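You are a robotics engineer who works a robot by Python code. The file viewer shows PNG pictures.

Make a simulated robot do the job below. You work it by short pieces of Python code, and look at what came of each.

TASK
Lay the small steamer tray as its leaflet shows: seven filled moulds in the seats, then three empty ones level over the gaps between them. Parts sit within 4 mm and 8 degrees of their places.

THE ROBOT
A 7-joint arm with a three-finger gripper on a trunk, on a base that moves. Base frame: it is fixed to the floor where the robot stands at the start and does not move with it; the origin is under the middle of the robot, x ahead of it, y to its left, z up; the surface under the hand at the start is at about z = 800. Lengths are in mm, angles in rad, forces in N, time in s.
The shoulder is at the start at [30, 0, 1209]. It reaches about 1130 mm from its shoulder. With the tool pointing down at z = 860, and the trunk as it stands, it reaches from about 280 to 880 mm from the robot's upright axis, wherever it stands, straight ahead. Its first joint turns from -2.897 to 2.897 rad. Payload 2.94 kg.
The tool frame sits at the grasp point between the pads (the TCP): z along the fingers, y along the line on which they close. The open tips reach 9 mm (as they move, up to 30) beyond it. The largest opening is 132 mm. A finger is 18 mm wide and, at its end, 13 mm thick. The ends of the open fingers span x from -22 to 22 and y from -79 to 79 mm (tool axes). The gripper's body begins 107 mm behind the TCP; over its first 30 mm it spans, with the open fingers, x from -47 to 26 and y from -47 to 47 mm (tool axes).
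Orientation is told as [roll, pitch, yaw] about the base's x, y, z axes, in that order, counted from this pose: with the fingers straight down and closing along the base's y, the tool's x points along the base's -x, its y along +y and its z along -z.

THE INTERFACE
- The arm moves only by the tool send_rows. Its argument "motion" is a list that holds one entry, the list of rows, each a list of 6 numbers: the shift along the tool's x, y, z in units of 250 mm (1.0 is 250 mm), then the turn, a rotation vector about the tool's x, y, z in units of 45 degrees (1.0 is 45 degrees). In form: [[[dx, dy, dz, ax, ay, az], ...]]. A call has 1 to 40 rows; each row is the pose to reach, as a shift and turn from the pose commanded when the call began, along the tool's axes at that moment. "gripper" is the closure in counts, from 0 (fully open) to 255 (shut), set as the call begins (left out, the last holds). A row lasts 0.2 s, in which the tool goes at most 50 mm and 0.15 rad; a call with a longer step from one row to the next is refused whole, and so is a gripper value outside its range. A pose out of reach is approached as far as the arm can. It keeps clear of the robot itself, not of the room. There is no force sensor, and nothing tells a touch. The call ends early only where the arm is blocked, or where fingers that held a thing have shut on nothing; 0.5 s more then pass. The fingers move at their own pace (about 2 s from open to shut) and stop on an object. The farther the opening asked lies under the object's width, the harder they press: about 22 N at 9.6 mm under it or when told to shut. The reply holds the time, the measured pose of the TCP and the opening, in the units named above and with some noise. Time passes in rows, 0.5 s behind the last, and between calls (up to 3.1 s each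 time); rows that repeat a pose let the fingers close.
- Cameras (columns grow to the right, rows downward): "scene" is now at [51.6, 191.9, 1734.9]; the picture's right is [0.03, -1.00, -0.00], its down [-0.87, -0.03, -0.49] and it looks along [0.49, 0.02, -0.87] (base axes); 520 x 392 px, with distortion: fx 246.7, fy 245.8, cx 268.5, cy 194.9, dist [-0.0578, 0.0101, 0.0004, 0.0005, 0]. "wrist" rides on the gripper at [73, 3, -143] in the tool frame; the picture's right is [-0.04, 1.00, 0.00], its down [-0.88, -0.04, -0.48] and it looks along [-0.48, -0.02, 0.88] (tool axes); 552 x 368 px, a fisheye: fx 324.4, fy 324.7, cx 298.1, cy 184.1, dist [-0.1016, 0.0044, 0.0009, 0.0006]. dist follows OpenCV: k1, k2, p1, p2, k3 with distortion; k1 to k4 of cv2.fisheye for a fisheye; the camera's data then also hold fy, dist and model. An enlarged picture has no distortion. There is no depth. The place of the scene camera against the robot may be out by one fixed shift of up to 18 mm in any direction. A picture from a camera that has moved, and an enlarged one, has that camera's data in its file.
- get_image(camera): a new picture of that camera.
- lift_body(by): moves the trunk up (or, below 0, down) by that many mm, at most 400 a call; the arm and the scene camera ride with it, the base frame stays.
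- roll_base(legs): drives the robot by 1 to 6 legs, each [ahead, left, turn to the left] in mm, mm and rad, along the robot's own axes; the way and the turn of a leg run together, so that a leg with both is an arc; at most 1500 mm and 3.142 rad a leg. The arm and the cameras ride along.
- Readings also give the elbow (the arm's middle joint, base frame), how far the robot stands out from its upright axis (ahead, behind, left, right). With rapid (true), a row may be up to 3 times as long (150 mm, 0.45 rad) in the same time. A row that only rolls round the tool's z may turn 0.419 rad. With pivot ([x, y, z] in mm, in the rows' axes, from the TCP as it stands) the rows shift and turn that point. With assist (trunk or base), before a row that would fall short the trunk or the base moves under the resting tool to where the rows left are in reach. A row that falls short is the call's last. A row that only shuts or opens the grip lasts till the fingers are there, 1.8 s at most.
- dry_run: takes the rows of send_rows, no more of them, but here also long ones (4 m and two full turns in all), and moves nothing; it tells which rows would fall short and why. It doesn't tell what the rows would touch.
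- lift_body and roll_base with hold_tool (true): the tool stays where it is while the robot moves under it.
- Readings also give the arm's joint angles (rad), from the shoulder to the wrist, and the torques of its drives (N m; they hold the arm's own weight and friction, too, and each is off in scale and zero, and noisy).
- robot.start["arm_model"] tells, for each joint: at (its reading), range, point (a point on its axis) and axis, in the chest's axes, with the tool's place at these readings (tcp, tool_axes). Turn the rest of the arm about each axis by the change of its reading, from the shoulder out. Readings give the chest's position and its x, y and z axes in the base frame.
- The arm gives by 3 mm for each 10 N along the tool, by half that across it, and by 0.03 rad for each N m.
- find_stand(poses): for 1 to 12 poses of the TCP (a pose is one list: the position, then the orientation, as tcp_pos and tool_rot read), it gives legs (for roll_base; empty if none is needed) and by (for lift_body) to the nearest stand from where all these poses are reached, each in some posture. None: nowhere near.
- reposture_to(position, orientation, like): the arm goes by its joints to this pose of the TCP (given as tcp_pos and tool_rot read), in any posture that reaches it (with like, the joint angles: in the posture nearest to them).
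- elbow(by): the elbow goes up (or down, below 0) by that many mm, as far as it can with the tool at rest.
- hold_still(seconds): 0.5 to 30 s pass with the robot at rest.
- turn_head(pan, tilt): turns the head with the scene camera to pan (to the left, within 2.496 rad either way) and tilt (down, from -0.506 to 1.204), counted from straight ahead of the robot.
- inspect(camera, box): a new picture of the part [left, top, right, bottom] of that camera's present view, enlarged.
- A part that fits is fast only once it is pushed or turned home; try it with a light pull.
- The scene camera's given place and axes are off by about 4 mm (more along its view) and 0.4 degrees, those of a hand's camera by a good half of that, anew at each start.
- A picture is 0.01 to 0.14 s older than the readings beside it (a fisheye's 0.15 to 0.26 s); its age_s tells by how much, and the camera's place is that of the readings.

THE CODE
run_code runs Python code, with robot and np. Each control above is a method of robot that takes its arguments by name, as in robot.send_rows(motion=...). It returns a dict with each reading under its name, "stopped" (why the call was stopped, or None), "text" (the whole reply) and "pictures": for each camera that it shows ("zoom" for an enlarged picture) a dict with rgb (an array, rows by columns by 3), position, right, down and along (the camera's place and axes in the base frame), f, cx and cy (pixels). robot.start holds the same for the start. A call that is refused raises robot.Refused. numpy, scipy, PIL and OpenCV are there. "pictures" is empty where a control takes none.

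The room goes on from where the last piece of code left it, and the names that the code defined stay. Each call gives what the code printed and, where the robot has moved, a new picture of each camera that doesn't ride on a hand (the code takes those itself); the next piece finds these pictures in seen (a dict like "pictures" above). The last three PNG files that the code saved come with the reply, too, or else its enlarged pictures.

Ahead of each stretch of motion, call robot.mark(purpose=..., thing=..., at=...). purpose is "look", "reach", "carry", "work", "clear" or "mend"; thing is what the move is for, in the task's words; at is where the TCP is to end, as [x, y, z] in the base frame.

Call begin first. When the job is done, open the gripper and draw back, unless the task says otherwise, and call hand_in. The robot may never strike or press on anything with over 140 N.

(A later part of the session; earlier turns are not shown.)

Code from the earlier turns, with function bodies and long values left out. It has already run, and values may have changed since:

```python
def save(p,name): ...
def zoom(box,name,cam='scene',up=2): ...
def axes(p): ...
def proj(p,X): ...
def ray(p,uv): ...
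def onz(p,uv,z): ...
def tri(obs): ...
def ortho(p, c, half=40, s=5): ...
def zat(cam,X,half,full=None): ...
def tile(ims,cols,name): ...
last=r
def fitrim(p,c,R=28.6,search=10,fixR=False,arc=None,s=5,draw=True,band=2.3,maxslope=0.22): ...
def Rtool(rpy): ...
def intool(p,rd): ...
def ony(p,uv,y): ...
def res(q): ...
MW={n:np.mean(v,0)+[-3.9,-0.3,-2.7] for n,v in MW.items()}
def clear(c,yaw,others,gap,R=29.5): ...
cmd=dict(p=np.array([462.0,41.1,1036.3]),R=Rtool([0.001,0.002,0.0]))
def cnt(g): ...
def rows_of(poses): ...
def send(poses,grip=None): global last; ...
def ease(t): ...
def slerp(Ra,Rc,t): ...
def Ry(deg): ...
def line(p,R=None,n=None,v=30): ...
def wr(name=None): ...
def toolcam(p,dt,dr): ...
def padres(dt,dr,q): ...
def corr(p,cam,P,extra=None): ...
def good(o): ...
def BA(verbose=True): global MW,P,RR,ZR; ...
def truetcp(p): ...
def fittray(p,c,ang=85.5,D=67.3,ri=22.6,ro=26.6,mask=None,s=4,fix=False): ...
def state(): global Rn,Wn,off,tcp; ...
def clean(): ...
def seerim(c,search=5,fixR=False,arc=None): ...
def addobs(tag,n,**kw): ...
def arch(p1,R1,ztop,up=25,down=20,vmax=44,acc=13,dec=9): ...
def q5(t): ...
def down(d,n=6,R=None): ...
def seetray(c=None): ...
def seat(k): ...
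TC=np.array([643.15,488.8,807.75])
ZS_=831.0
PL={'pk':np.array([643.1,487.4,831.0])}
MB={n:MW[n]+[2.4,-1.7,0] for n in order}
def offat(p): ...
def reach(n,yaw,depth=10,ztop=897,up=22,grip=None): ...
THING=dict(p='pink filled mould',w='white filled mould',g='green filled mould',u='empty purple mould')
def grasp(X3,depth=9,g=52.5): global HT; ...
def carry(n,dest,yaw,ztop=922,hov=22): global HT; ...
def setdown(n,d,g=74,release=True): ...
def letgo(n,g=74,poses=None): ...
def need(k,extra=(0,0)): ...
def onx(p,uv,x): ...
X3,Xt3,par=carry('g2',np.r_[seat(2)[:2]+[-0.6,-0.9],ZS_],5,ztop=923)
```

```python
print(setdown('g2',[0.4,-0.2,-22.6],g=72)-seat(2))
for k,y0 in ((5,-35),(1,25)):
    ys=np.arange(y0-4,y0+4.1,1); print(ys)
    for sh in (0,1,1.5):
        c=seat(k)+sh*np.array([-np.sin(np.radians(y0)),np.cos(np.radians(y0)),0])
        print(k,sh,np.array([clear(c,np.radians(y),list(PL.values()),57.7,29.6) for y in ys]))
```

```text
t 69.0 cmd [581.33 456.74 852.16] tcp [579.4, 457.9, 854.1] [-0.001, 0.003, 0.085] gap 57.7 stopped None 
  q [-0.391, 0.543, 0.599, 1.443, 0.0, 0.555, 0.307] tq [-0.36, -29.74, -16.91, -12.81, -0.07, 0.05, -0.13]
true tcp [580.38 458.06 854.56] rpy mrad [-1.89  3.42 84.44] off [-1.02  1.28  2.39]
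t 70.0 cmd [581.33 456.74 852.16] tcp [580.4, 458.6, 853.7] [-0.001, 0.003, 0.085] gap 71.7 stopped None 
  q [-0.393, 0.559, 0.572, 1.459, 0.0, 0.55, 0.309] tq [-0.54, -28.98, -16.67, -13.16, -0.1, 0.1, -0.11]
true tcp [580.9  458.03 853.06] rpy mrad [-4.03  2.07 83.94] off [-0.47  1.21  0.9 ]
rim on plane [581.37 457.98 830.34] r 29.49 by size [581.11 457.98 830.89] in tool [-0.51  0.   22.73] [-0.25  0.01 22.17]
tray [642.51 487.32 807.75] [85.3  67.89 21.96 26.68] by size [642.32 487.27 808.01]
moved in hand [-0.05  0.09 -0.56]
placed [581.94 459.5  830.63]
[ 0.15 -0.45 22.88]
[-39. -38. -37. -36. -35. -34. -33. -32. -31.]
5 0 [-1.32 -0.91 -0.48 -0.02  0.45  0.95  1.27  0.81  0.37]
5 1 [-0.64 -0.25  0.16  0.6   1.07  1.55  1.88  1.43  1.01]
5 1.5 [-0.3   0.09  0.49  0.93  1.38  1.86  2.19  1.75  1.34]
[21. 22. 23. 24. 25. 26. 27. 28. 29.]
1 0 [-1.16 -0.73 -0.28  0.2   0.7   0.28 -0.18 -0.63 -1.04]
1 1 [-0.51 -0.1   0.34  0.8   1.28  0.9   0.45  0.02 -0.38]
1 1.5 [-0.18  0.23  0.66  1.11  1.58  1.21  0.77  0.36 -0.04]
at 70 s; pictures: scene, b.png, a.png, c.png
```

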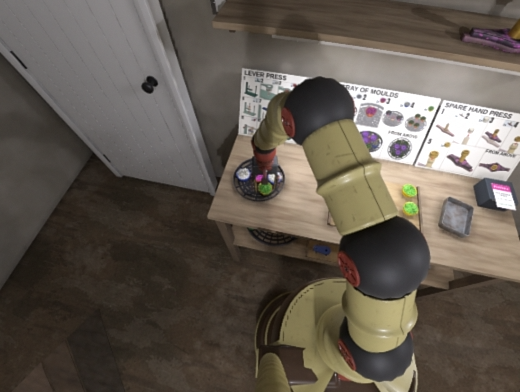

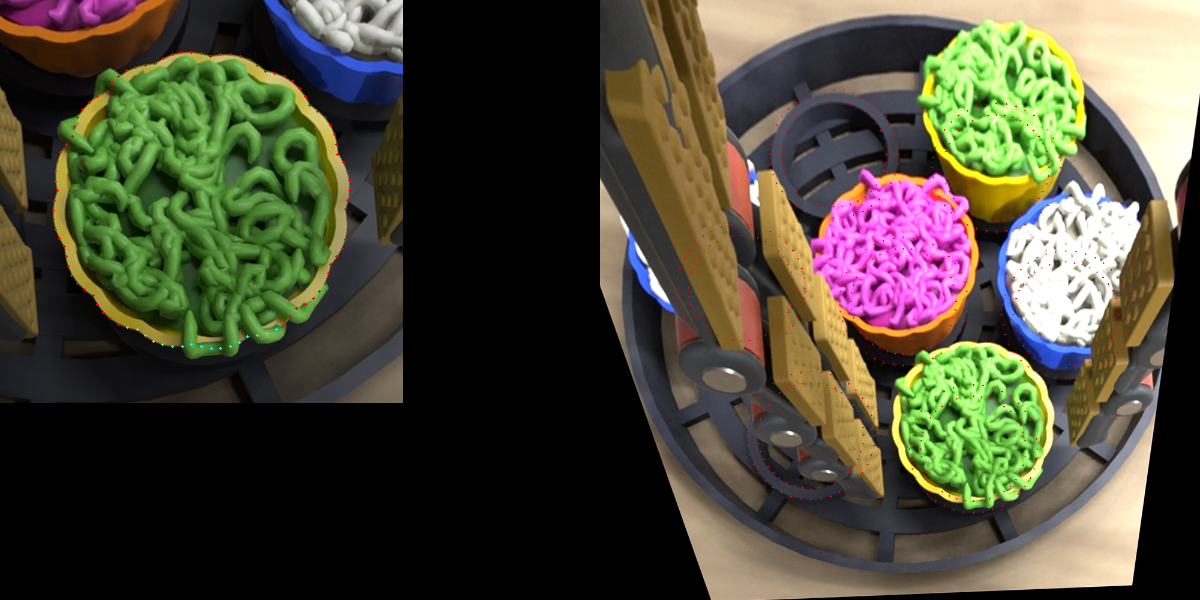

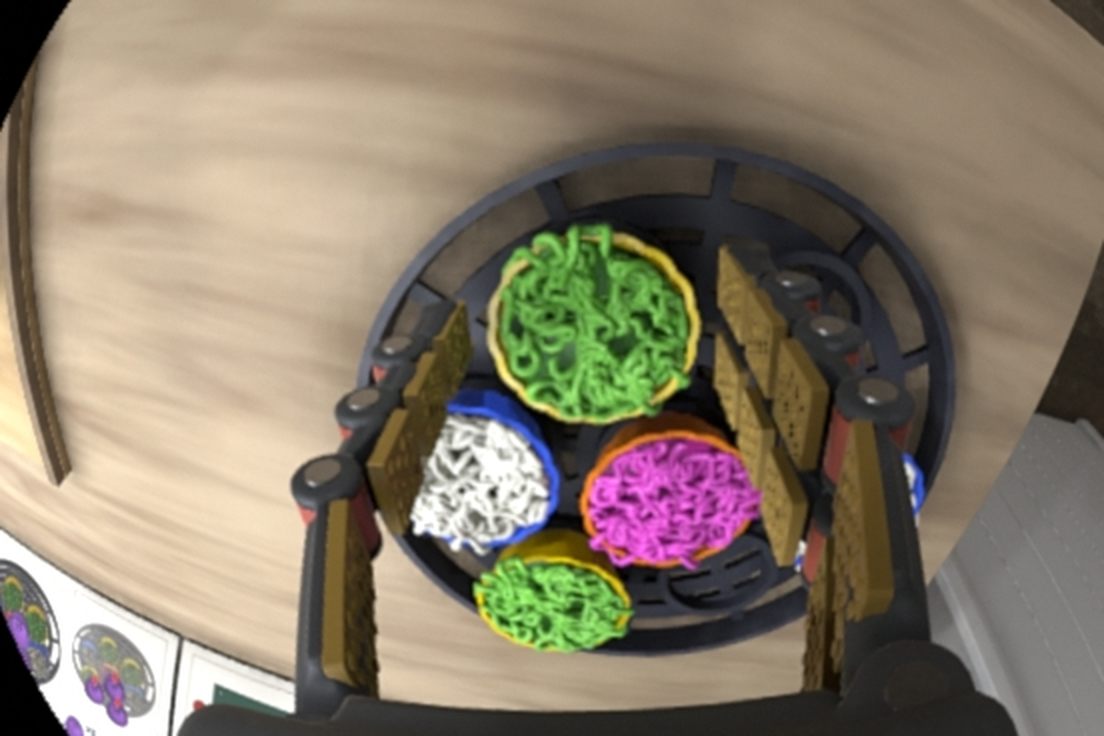

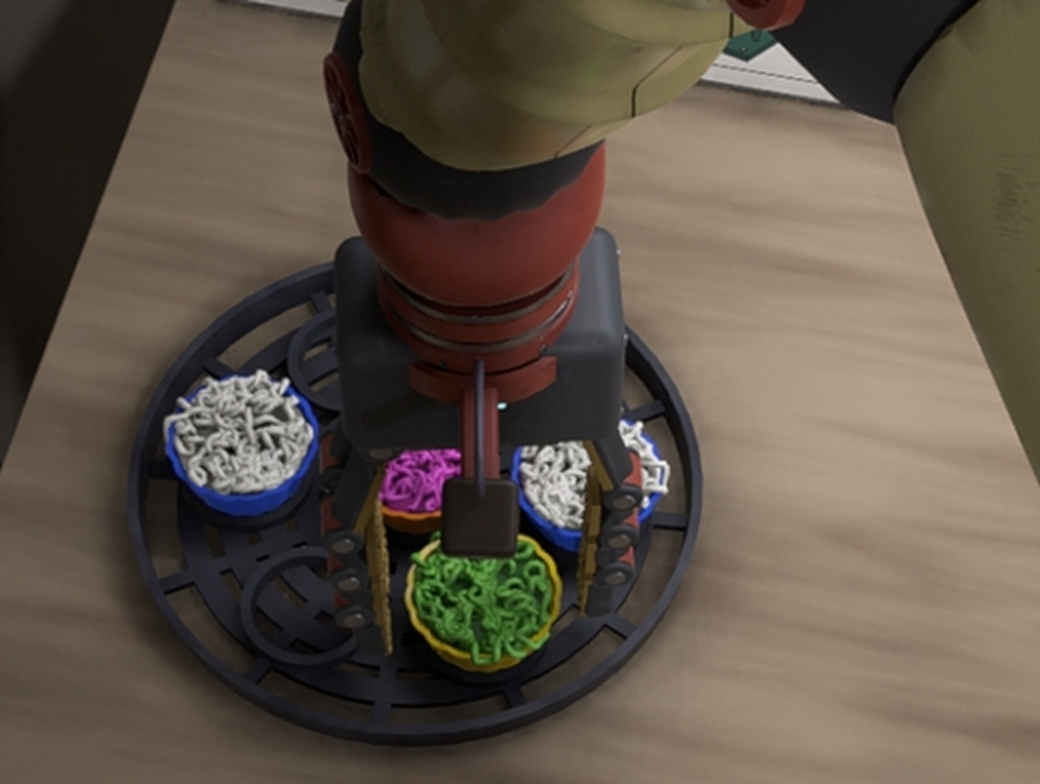

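```python
X,X3=reach('g3',-15)
```

```text
t 75.2 cmd [ 501.97 -140.44  879.62] tcp [500.4, -138.7, 881.7] [0.001, 0.0, -0.259] gap 71.7 stopped None 
  q [0.668, 0.515, 0.567, 1.464, 0.003, 0.592, -0.412] tq [-0.74, -28.69, -16.88, -13.28, -0.13, 0.1, -0.07]
true tcp [ 500.4  -139.57  881.56] rpy mrad [   0.21    0.5  -258.12] off [-1.58  0.88  1.95]
rim on plane [ 501.05 -138.37  834.94] r 29.65 by size [ 500.39 -138.18  836.59] in tool [-0.34  1.32 46.62] [ 0.34  1.33 44.97]
from expected [-1.68  1.44  0.65]
at 75 s; pictures: scene, b.png, a.png
```

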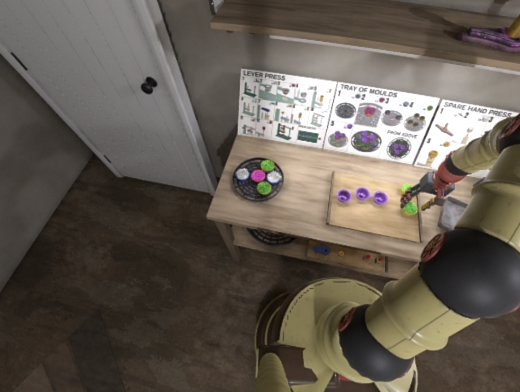

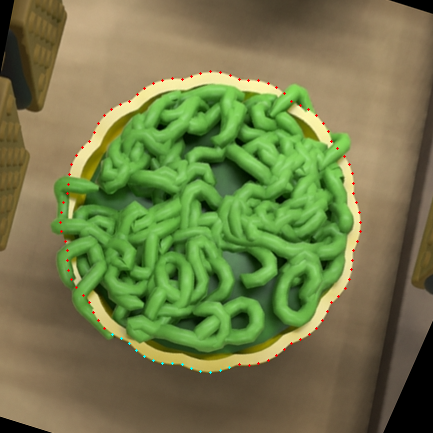

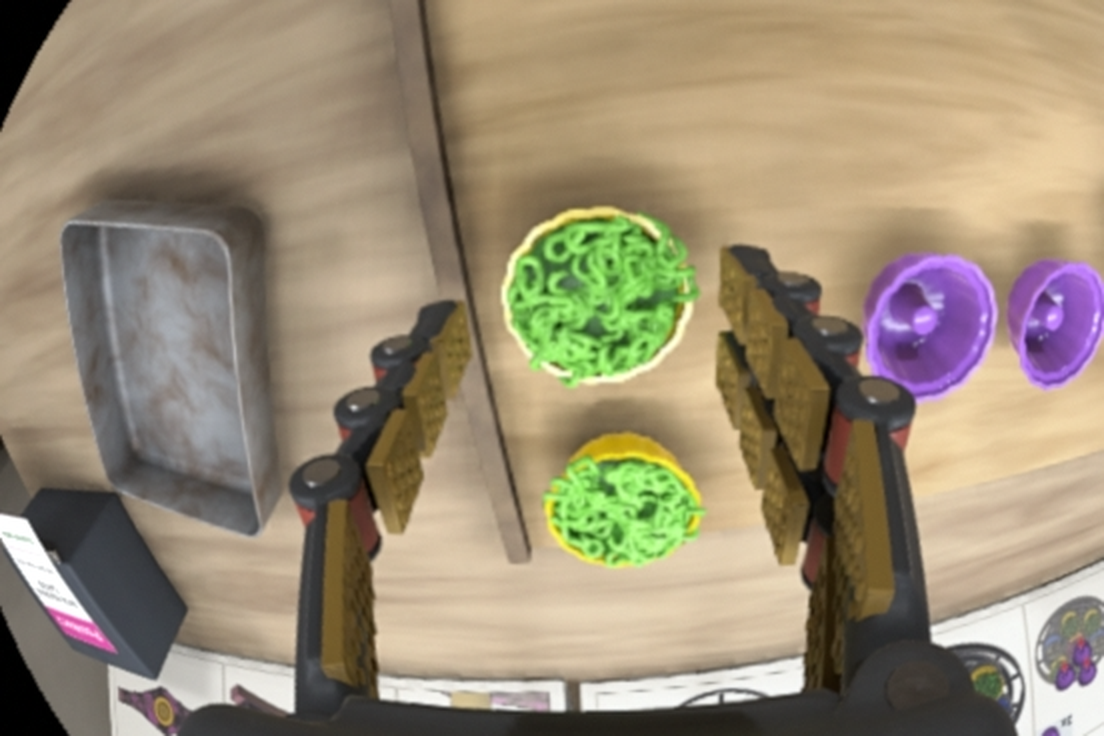

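```python
def carry(n,dest,yaw,ztop=922,hov=22,dn=None,tray=True):
    global HT
    R1=Ry(yaw); g=np.array(dest)-R1@HT
    robot.mark(purpose='carry',thing=THING[n[0]],at=list(map(float,g)))
    h=g+[0,0,hov]
    send(arch(h-offat(h),R1,ztop,up=38,down=40-hov if dn is None else dn)); state()
    X,X3,im,p,r=seerim(tcp+Rn@HT); HT=Rn.T@(X3-tcp); Xt3=par=None; im2=im
    if tray: Xt,Xt3,par,im2=seetray()
    tile([im2],1,'b.png'); wr('a.png'); zoom([225,135,312,205],'c.png')
    return X3,Xt3,par
grasp(X3,depth=5)
ex=1.2*Ry(-33.2)[:2,1]
X3,Xt3,par=carry('g3',np.r_[seat(5)[:2]+ex,ZS_],-33.2,ztop=925,hov=14)
d=need(5,ex)
NB={n:seerim(PL[n]+Xt3-TC)[1] for n in ('pk','g1')}
for n in NB: print(n,NB[n]-Xt3+TC-PL[n], clear(tcp+Rn@[0,0,26]+d,np.arctan2(-Rn[0,1],Rn[1,1]),[NB[n]],57.7,29.6))
```

```text
t 76.5 cmd [ 501.7  -138.98  859.04] tcp [500.8, -138.0, 861.3] [0.001, 0.0, -0.259] gap 71.7 stopped None 
  q [0.667, 0.545, 0.579, 1.45, 0.003, 0.564, -0.41] tq [-0.65, -28.25, -16.74, -12.9, -0.07, 0.07, -0.09]
t 77.5 cmd [ 501.7  -138.98  859.04] tcp [500.6, -137.8, 861.0] [0.001, 0.001, -0.259] gap 57.1 stopped None 
  q [0.667, 0.545, 0.579, 1.45, 0.003, 0.564, -0.412] tq [-0.52, -28.41, -16.96, -13.15, -0.13, 0.17, -0.08]
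true tcp [ 500.93 -137.98  861.18] rpy mrad [   0.6     1.59 -259.66] off [-0.8   1.02  2.14]
rim on plane [ 501.12 -137.98  836.78] r 29.23 by size [ 501.52 -138.1   835.89] in tool [-0.22  0.04 24.4 ] [-0.64  0.02 25.29]
t 83.2 cmd [704.52 516.72 869.44] tcp [703.6, 517.8, 870.8] [-0.005, -0.003, -0.577] gap 57.1 stopped None 
  q [-0.403, 0.838, 0.403, 1.066, -0.005, 0.829, 0.984] tq [-0.38, -35.52, -19.44, -16.57, -0.07, 0.03, -0.1]
true tcp [703.97 517.81 871.18] rpy mrad [  -5.97   -3.49 -574.72] off [-0.55  0.94  1.74]
rim on plane [704.46 517.08 845.89] r 29.39 by size [704.45 517.09 845.91] in tool [-0.72 -0.19 25.3 ] [-0.7  -0.19 25.27]
tray [642.43 486.13 807.75] [85.19 68.03 22.52 26.57] by size [642.43 486.39 808.43]
need [ -0.01  -0.85 -14.18]
rim on plane [642.53 485.03 831.68] r 29.36 by size [642.53 484.96 831.52] in tool [ 33.89 -60.67  39.74] [ 33.85 -60.73  39.9 ]
rim on plane [698.04 446.38 831.62] r 29.42 by size [697.98 446.5  831.81] in tool [-33.72 -62.94  40.05] [-33.6  -62.87  39.86]
pk [ 0.15 -0.02 -0.16] 1.559946174568509
g1 [-0.16  0.61  0.19] 2.0300411622061567
at 83 s; pictures: scene, b.png, a.png, c.png
```

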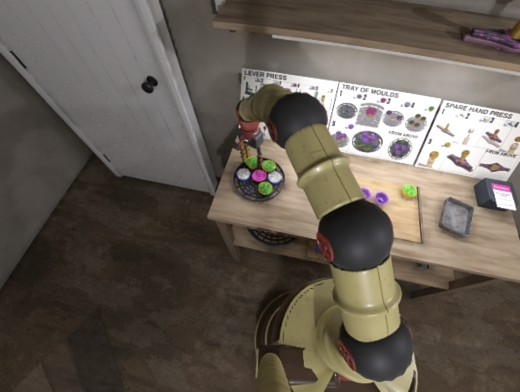

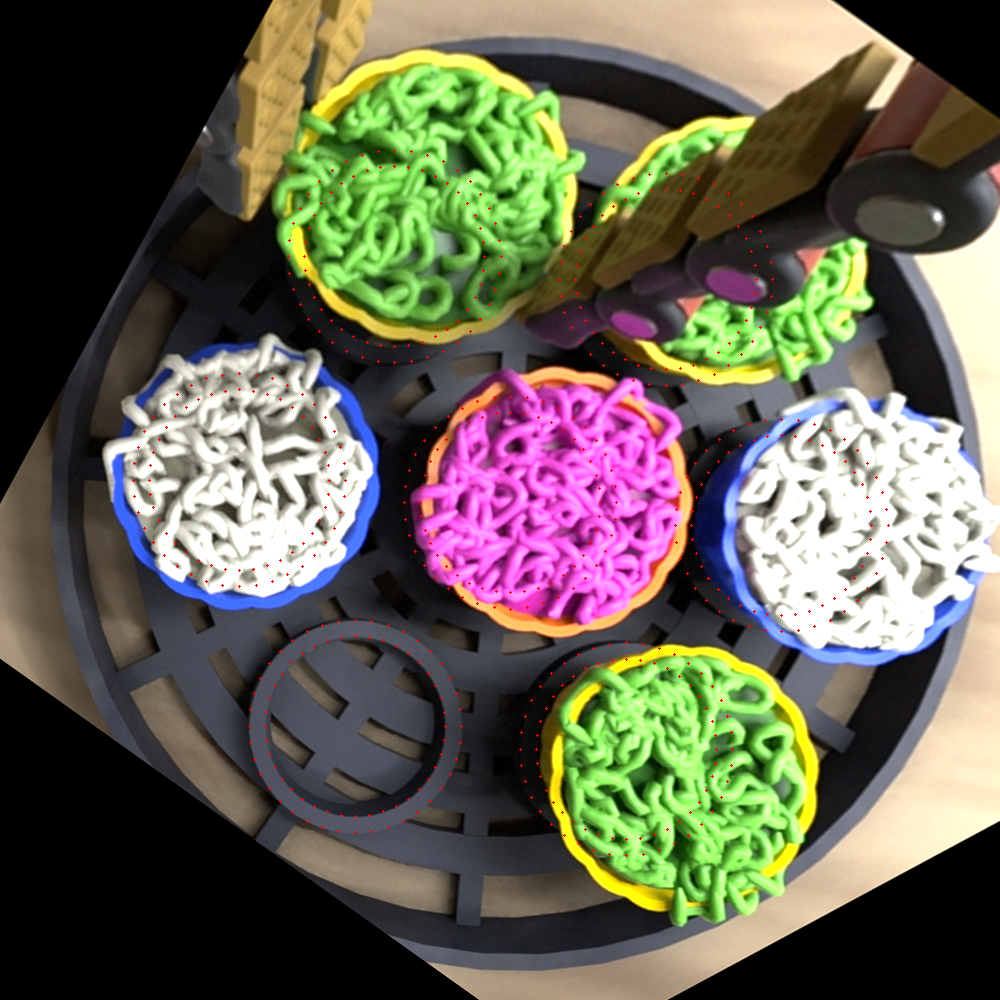

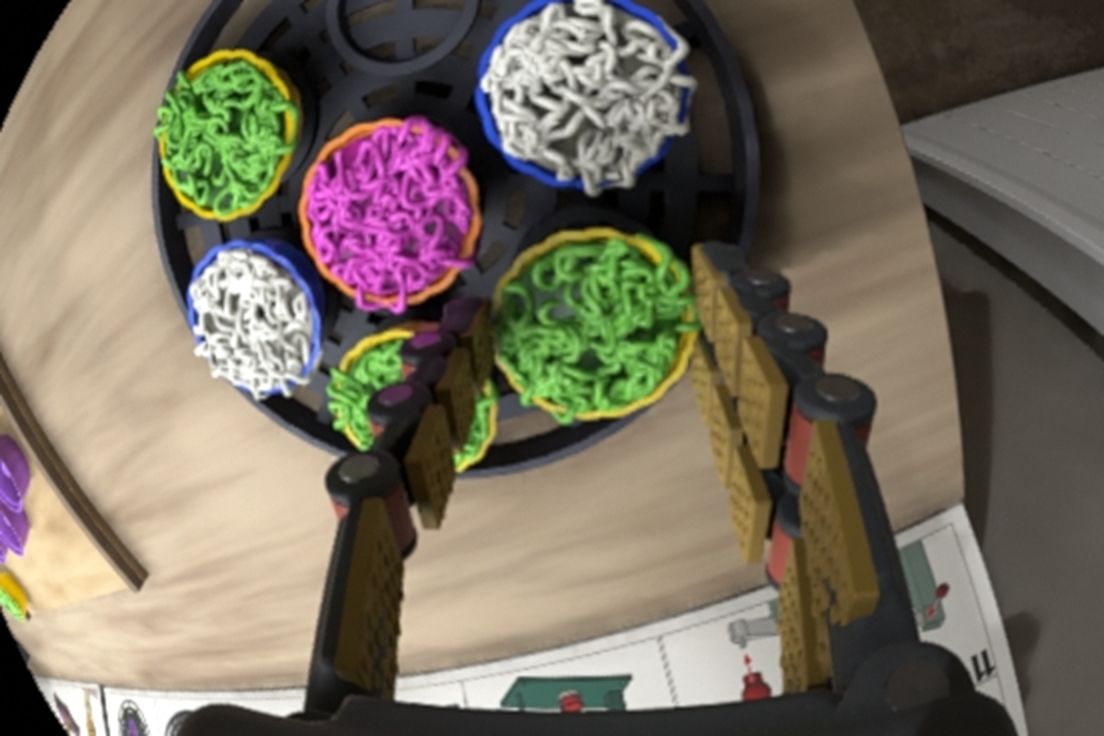

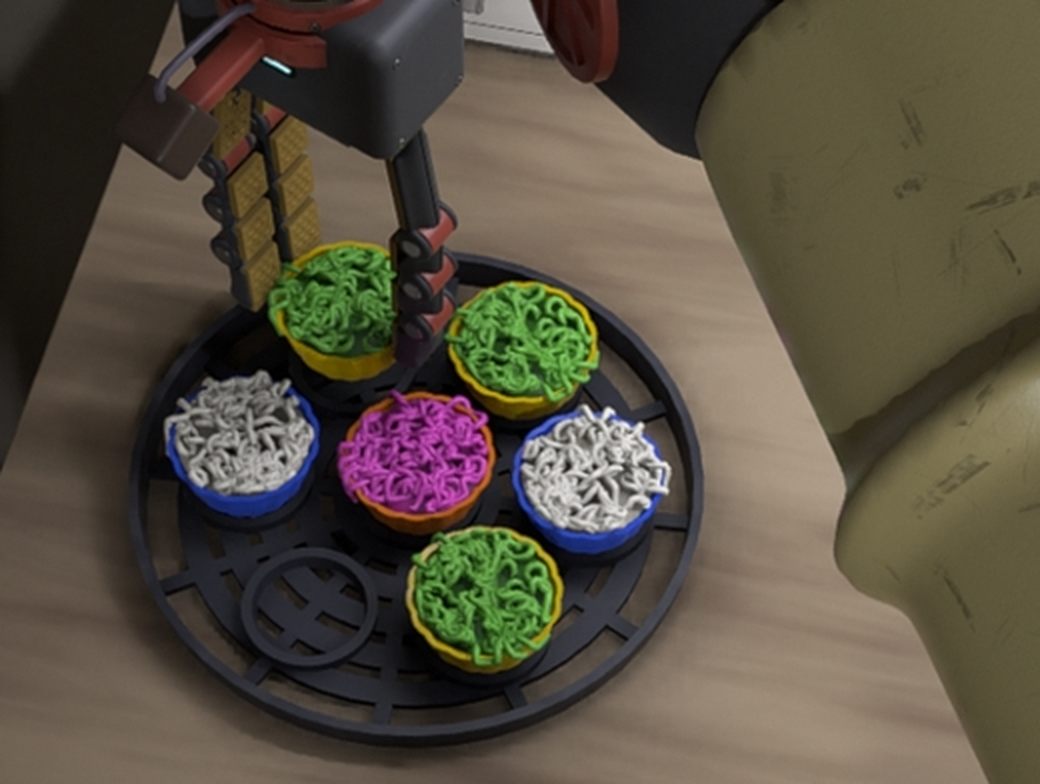

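```python
setdown('g3',[0.15,-0.15,-13.8],release=False)
X3=tcp+Rn@HT; Xt,Xt3,par,im2=seetray(); d=need(5)
NB={n:seerim(PL[n]+Xt3-TC)[1] for n in ('pk','g1')}
for n in NB: print(n,NB[n]-Xt3+TC-PL[n], [clear(tcp+Rn@[0,0,26],np.arctan2(-Rn[0,1],Rn[1,1]),[NB[n]],g,29.6) for g in (57.1,62.5)])
zoom([160,90,300,230],'a.png','wrist'); zoom([225,135,312,205],'c.png');
```

```text
t 84.6 cmd [704.67 516.57 855.64] tcp [702.8, 518.2, 857.2] [-0.005, -0.003, -0.577] gap 57.1 stopped None 
  q [-0.403, 0.859, 0.407, 1.054, -0.007, 0.817, 0.984] tq [-0.44, -35.83, -19.24, -16.58, -0.08, 0.02, -0.14]
true tcp [705.29 517.57 857.98] rpy mrad [  -3.96   -3.59 -575.88] off [0.64 0.89 2.34]
tray [642.03 488.67 807.75] [85.41 66.93 22.7  26.28] by size [642.02 487.7  805.28]
need [-2.42 -0.35 -4.13]
rim on plane [643.09 485.5  828.53] r 29.84 by size [643.09 486.68 831.09] in tool [ 34.8  -60.65  29.56] [ 35.44 -59.68  26.99]
rim on plane [699.48 446.1  828.47] r 29.83 by size [698.64 447.82 830.96] in tool [-33.94 -62.99  29.88] [-32.32 -62.01  27.38]
pk [1.12 0.37 2.56] [np.float64(2.4574535349413438), np.float64(1.0113074841940488)]
g1 [0.91 0.6  2.48] [np.float64(1.4293425276097622), np.float64(-0.281471427348567)]
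at 85 s; pictures: scene, a.png, c.png
```

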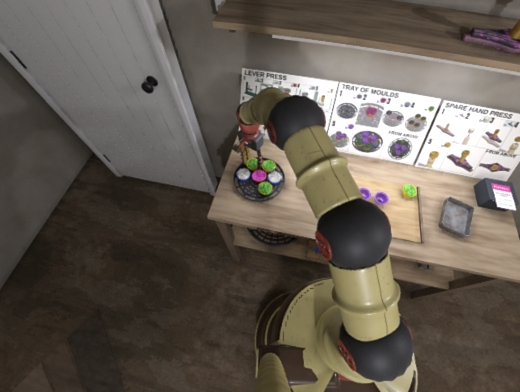

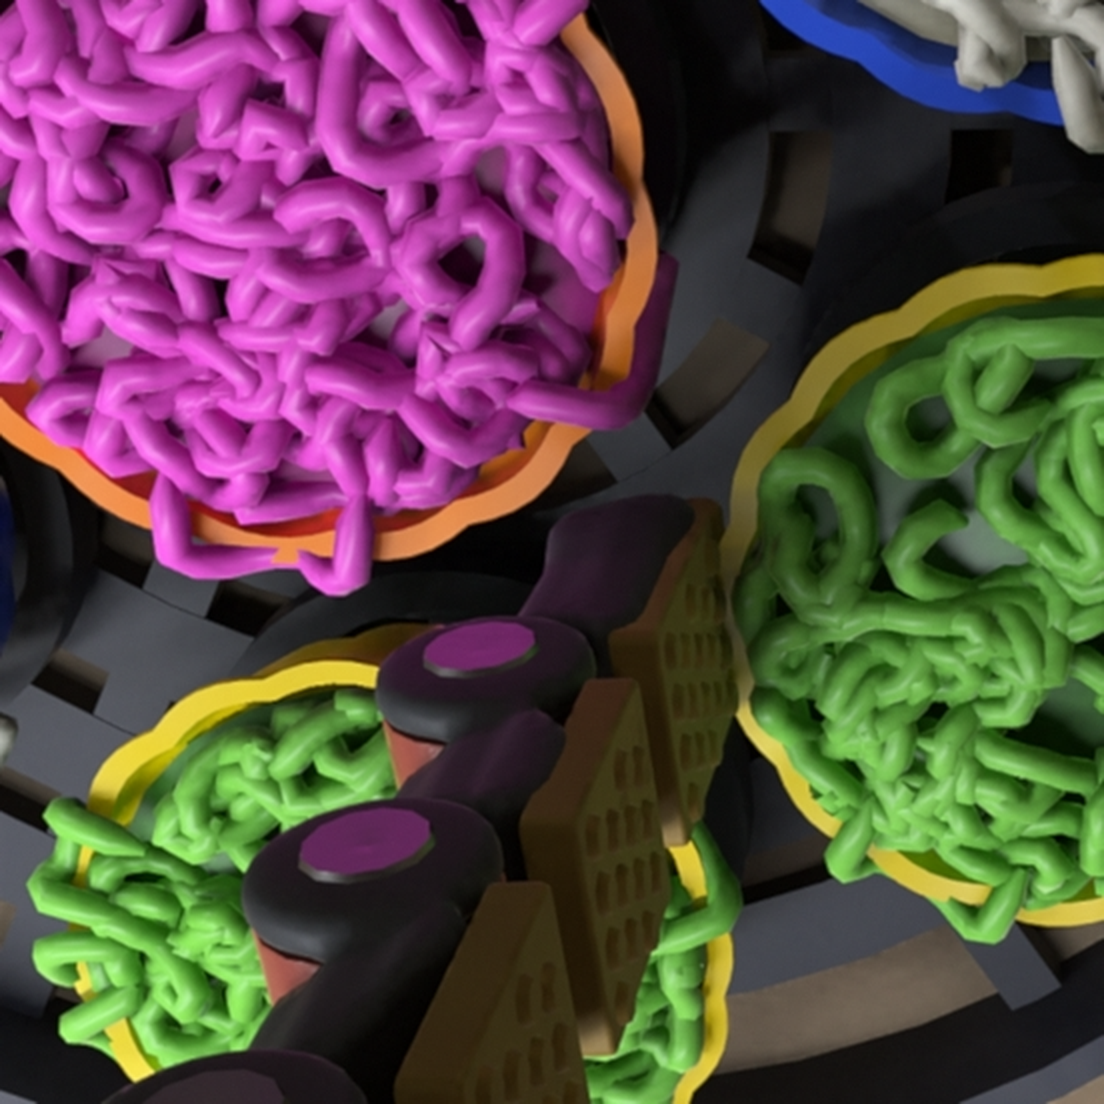

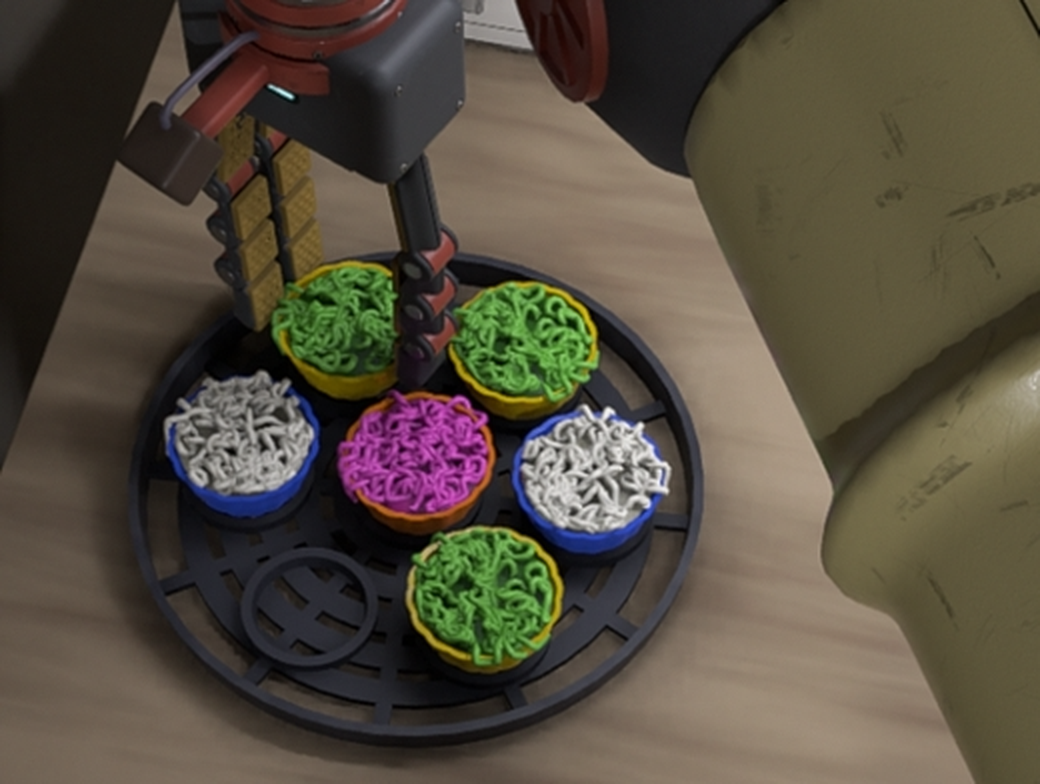

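```python
def survey(ns,ref,guess=None):
    out={}; ims=[]
    for n in ns:
        X,X3,im,p,r=seerim((guess or {}).get(n,PL.get(n))); out[n]=X3; ims.append(im)
    sh=np.mean([out[n]-PL[n] for n in ref],0); print('frame shift',sh)
    for n in ns: print(' ',n,out[n]-sh, out[n]-sh-PL[n] if n in PL else '')
    tile(ims,3,'b.png'); return {n:out[n]-sh for n in ns},sh
robot.mark(purpose='clear',thing=THING['g'],at=list(map(float,cmd['p']+[0,0,20])))
send([(cmd['p'],cmd['R'])],cnt(63)); state()
o,sh=survey(['pk','g1','w1','g3'],['pk','w1'],{'g3':tcp+Rn@HT}); PL['g3']=o['g3']; print(PL['g3']-seat(5))
assert last['finger_gap']>61.5
send(line(cmd['p']+[0,0,18],n=3)); state()
o,sh=survey(['pk','g1','w1','g3','w2','g2'],['pk','w1','w2']); print(o['g3']-seat(5)); wr('a.png'); zoom([225,135,312,205],'c.png');
```

```text
t 85.3 cmd [704.67 516.57 855.64] tcp [703.7, 518.1, 856.1] [0.002, 0.002, -0.575] gap 63.4 stopped None 
  q [-0.401, 0.855, 0.408, 1.059, 0.003, 0.812, 0.976] tq [-0.48, -34.85, -19.35, -16.69, -0.09, 0.14, -0.1]
true tcp [702.43 518.03 857.02] rpy mrad [  -0.47   -0.22 -576.35] off [-2.23  1.45  1.38]
rim on plane [641.05 487.33 831.  ] r 29.47 by size [641.04 487.55 831.49] in tool [ 34.75 -59.18  26.04] [ 34.87 -59.    25.54]
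rim on plane [696.67 448.4  830.94] r 29.54 by size [696.38 448.98 831.78] in tool [-33.1  -61.51  26.11] [-32.55 -61.18  25.28]
rim on plane [646.93 556.21 831.08] r 29.46 by size [646.91 556.22 831.51] in tool [67.35  1.78 25.93] [67.38  1.78 25.49]
rim on plane [702.69 517.75 831.75] r 29.31 by size [702.86 517.63 831.3 ] in tool [-0.36 -0.08 25.27] [-0.57 -0.09 25.72]
frame shift [-2.01  0.1   0.46]
  pk [643.06 487.45 831.03] [-0.04  0.05  0.03]
  g1 [698.39 448.88 831.31] [-0.47  0.57  0.37]
  w1 [648.92 556.12 831.04] [ 0.04 -0.05 -0.03]
  g3 [704.88 517.53 830.84] 
[ 0.37 -0.12 23.09]
t 86.4 cmd [704.67 516.57 873.64] tcp [703.7, 519.3, 875.2] [0.002, 0.002, -0.575] gap 63.4 stopped None 
  q [-0.401, 0.831, 0.403, 1.07, 0.003, 0.833, 0.976] tq [-0.64, -34.44, -19.37, -16.98, -0.03, 0.13, -0.1]
true tcp [703.92 519.61 874.82] rpy mrad [   0.      1.13 -576.04] off [-0.76  3.05  1.18]
rim on plane [642.33 488.01 831.  ] r 29.47 by size [642.33 488.24 831.55] in tool [ 34.4  -60.05  43.86] [ 34.52 -59.86  43.31]
rim on plane [698.02 449.11 830.94] r 29.5 by size [697.79 449.57 831.67] in tool [-33.5  -62.33  43.84] [-33.06 -62.07  43.11]
rim on plane [648.21 556.96 831.08] r 29.5 by size [648.19 556.99 831.77] in tool [67.02  0.98 43.82] [67.06  0.99 43.12]
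rim on plane [704.28 518.26 830.84] r 29.51 by size [704.02 518.45 831.59] in tool [-1.08 -0.93 43.98] [-0.76 -0.92 43.23]
rim on plane [635.81 422.18 831.64] r 29.34 by size [635.81 421.97 831.38] in tool [   4.   -118.81   43.18] [   3.89 -118.98   43.44]
rim on plane [580.78 459.71 830.63] r 29.62 by size [581.26 460.54 832.09] in tool [  70.6  -117.3    44.26] [  70.65 -116.35   42.81]
frame shift [-0.68  0.94  0.33]
  pk [643.01 487.3  831.22] [-0.09 -0.1   0.22]
  g1 [698.48 448.63 831.34] [-0.39  0.32  0.4 ]
  w1 [648.87 556.05 831.45] [-0.01 -0.12  0.37]
  g3 [704.71 517.51 831.26] [-0.17 -0.02  0.43]
  w2 [636.49 421.03 831.05] [ 0.1   0.22 -0.59]
  g2 [581.95 459.6  831.76] [0.   0.1  1.12]
[ 0.2  -0.13 23.51]
at 86 s; pictures: scene, b.png, a.png, c.png
```

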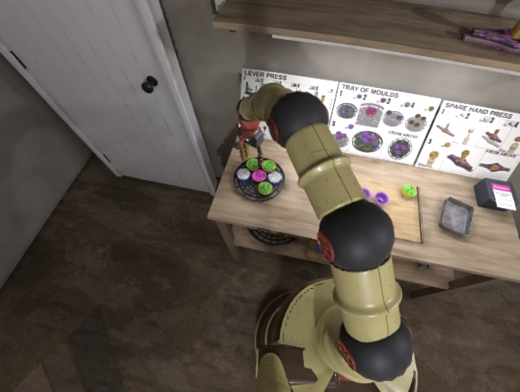

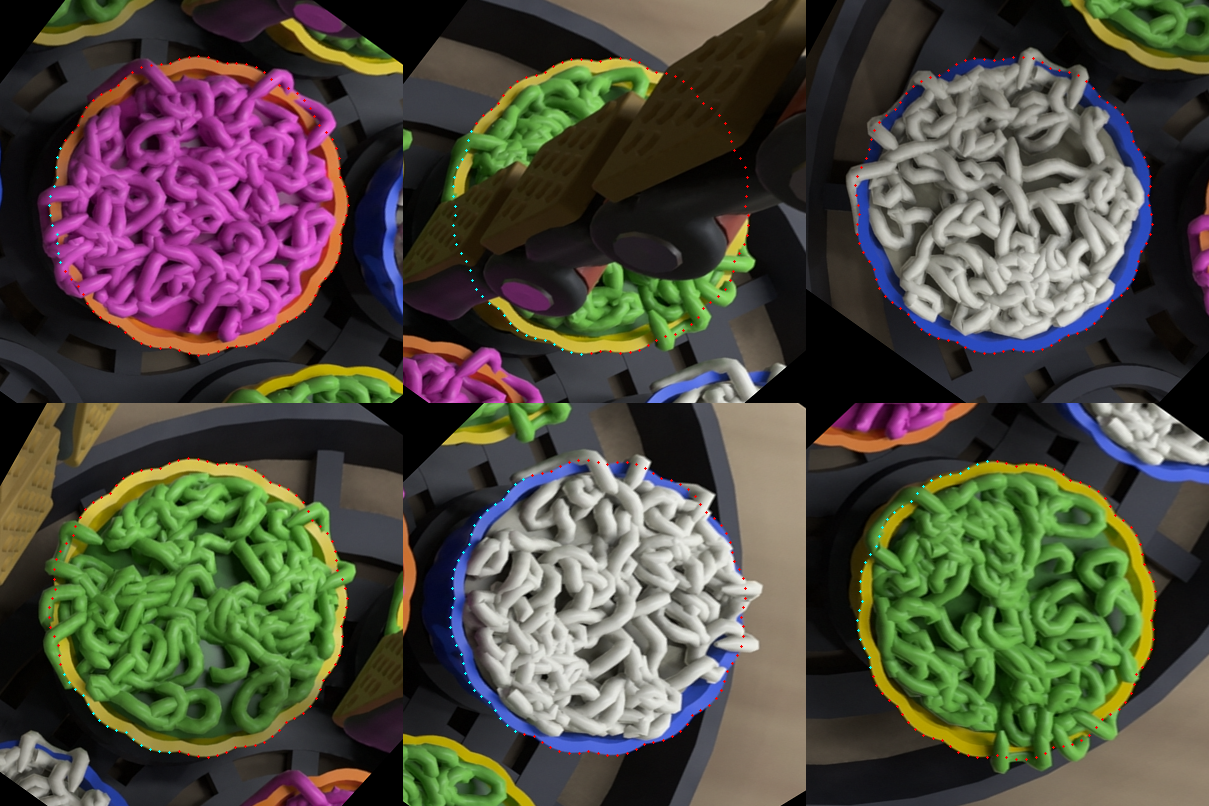

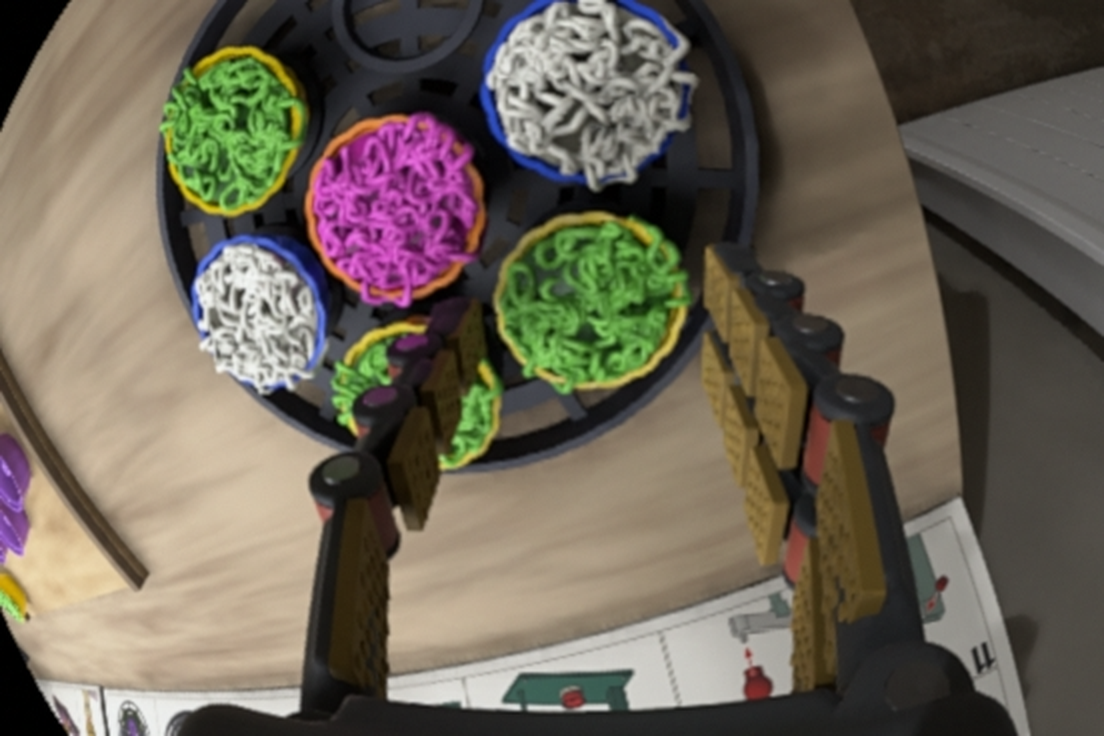

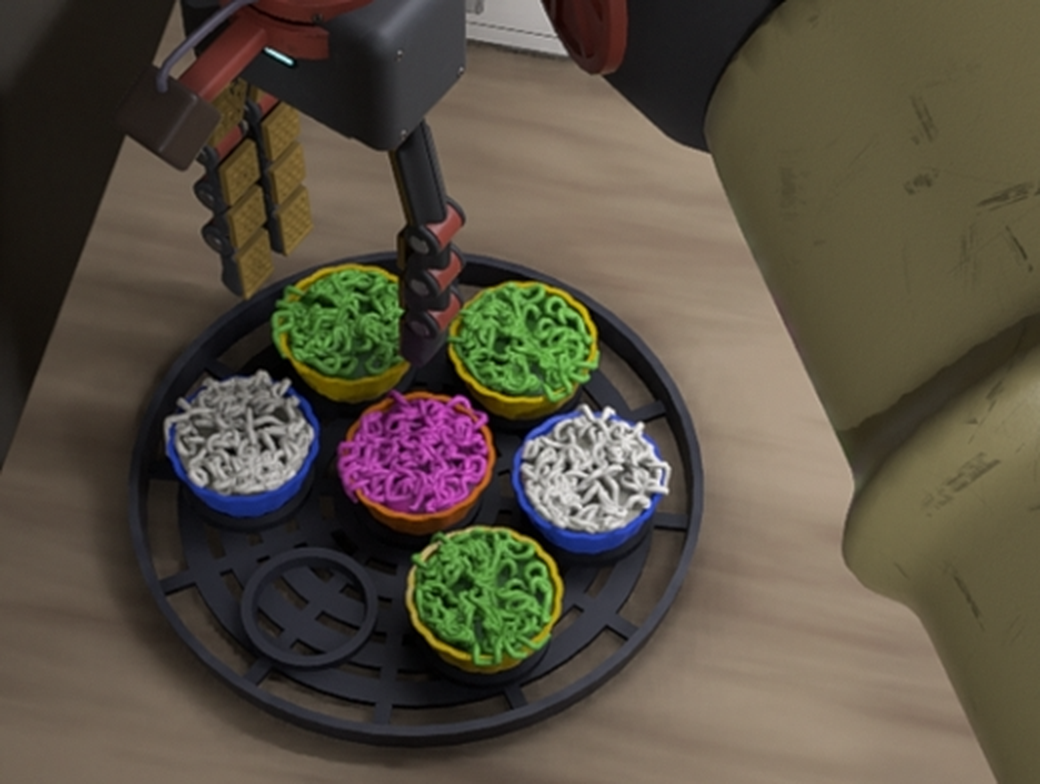

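```python
for n in ('g1','g3','w2'): PL[n]=o[n]
for n in PL: PL[n][2]=831.1
X,X3=reach('g4',0,up=6,grip=cnt(72))
```

```text
t 91.9 cmd [ 588.14 -156.68  879.59] tcp [586.9, -155.4, 882.6] [0.001, 0.002, -0.005] gap 71.7 stopped None 
  q [0.607, 0.693, 0.463, 1.251, 0.002, 0.731, -0.604] tq [-0.42, -32.74, -17.47, -16.69, 0.01, 0.12, -0.14]
true tcp [ 588.13 -154.94  882.12] rpy mrad [ 0.45  1.11 -4.23] off [-0.04  1.75  2.52]
rim on plane [ 588.73 -155.37  834.94] r 29.69 by size [ 587.95 -155.33  836.84] in tool [-0.66 -0.45 47.17] [ 0.12 -0.41 45.28]
from expected [-0.29  0.57  0.9 ]
at 92 s; pictures: scene, b.png, a.png
```

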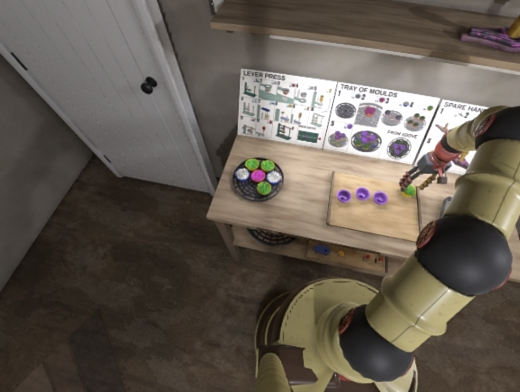

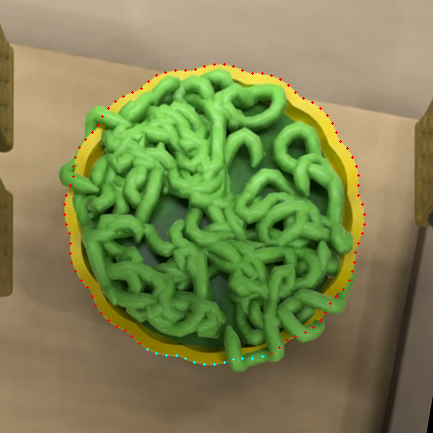

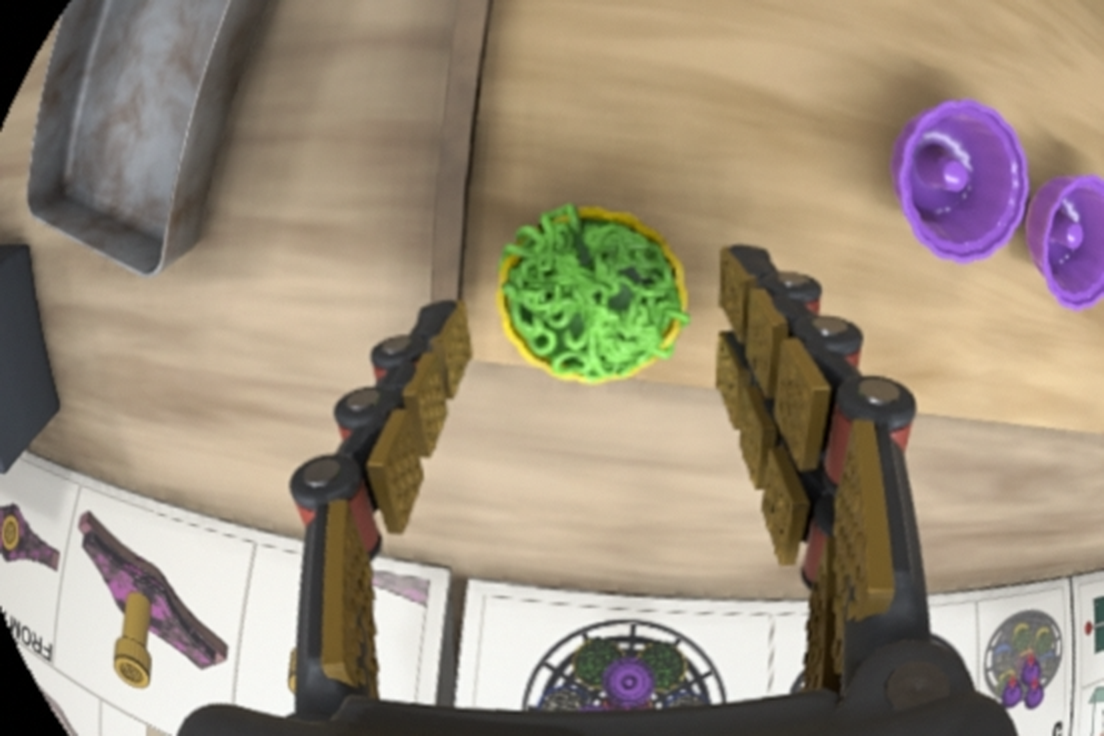

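```python
grasp(X3,depth=5.2)
ex=1.2*Ry(25.2)[:2,1]
X3,Xt3,par=carry('g4',np.r_[seat(1)[:2]+ex,ZS_],25.2,ztop=925,hov=14,tray=False)
o,sh=survey(['pk','g2','g3','g1','w2'],['pk','g2'])
Xt3=TC+sh; d=need(1,ex)
for n in ('pk','g2'): print(n,clear(tcp+Rn@[0,0,26]+d,np.arctan2(-Rn[0,1],Rn[1,1]),[o[n]+sh],57.5,29.6))
```

```text
t 93.1 cmd [ 587.72 -157.09  858.52] tcp [585.6, -155.5, 860.7] [0.001, 0.002, -0.005] gap 71.7 stopped None 
  q [0.609, 0.723, 0.473, 1.239, 0.002, 0.705, -0.606] tq [-0.33, -33.03, -18.14, -14.85, 0.0, 0.08, -0.15]
t 94.1 cmd [ 587.72 -157.09  858.52] tcp [586.1, -155.9, 861.0] [0.004, 0.004, 0.003] gap 57.5 stopped None 
  q [0.609, 0.724, 0.471, 1.237, 0.003, 0.709, -0.614] tq [-0.56, -31.9, -18.43, -15.55, -0.03, 0.21, -0.17]
true tcp [ 587.21 -156.72  861.44] rpy mrad [2.36 2.14 4.66] off [-0.56  0.42  2.92]
rim on plane [ 588.16 -156.35  837.24] r 29.32 by size [ 588.34 -156.35  836.87] in tool [-1.01  0.32 24.2 ] [-1.18  0.31 24.57]
t 99.8 cmd [585.94 525.53 868.72] tcp [583.9, 526.3, 870.1] [-0.002, 0.002, 0.436] gap 57.5 stopped None 
  q [-0.49, 0.588, 0.546, 1.375, -0.002, 0.627, 0.054] tq [-0.46, -29.87, -17.71, -14.44, -0.03, 0.24, -0.12]
true tcp [585.68 526.63 869.66] rpy mrad [ -4.56   0.83 438.99] off [-0.24  1.    0.94]
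rim on plane [586.71 527.27 845.09] r 29.44 by size [586.57 527.22 845.39] in tool [-1.22  0.26 24.57] [-1.08  0.26 24.27]
rim on plane [642.27 484.84 831.1 ] r 29.37 by size [642.35 484.83 830.99] in tool [-33.5  -61.71  38.81] [-33.56 -61.74  38.92]
rim on plane [581.51 456.88 831.1 ] r 29.41 by size [581.46 456.91 831.22] in tool [ 33.39 -61.19  38.86] [ 33.42 -61.14  38.75]
rim on plane [702.3  514.93 831.1 ] r 30.5 by size [695.43 514.3  837.61] in tool [-100.62  -59.98   38.75] [-94.13 -57.66  32.23]
rim on plane [698.15 445.83 831.1 ] r 29.07 by size [700.12 445.27 829.19] in tool [ -67.49 -120.77   39.05] [ -69.04 -122.1    40.97]
rim on plane [636.02 418.65 831.1 ] r 29.41 by size [635.92 418.72 831.25] in tool [   0.29 -118.96   39.1 ] [   0.36 -118.86   38.95]
frame shift [-0.62 -2.58  0.01]
  pk [642.96 487.41 830.99] [-0.14  0.01 -0.11]
  g2 [582.08 459.49 831.21] [ 0.14 -0.01  0.11]
  g3 [696.05 516.88 837.61] [-8.66 -0.63  6.51]
  g1 [700.74 447.85 829.18] [ 2.26 -0.78 -1.92]
  w2 [636.54 421.3  831.24] [0.05 0.27 0.14]
need [ -0.21  -1.2  -14.33]
pk 2.0372513462742354
g2 0.45538649042057244
at 100 s; pictures: scene, a.png, c.png, b.png
```

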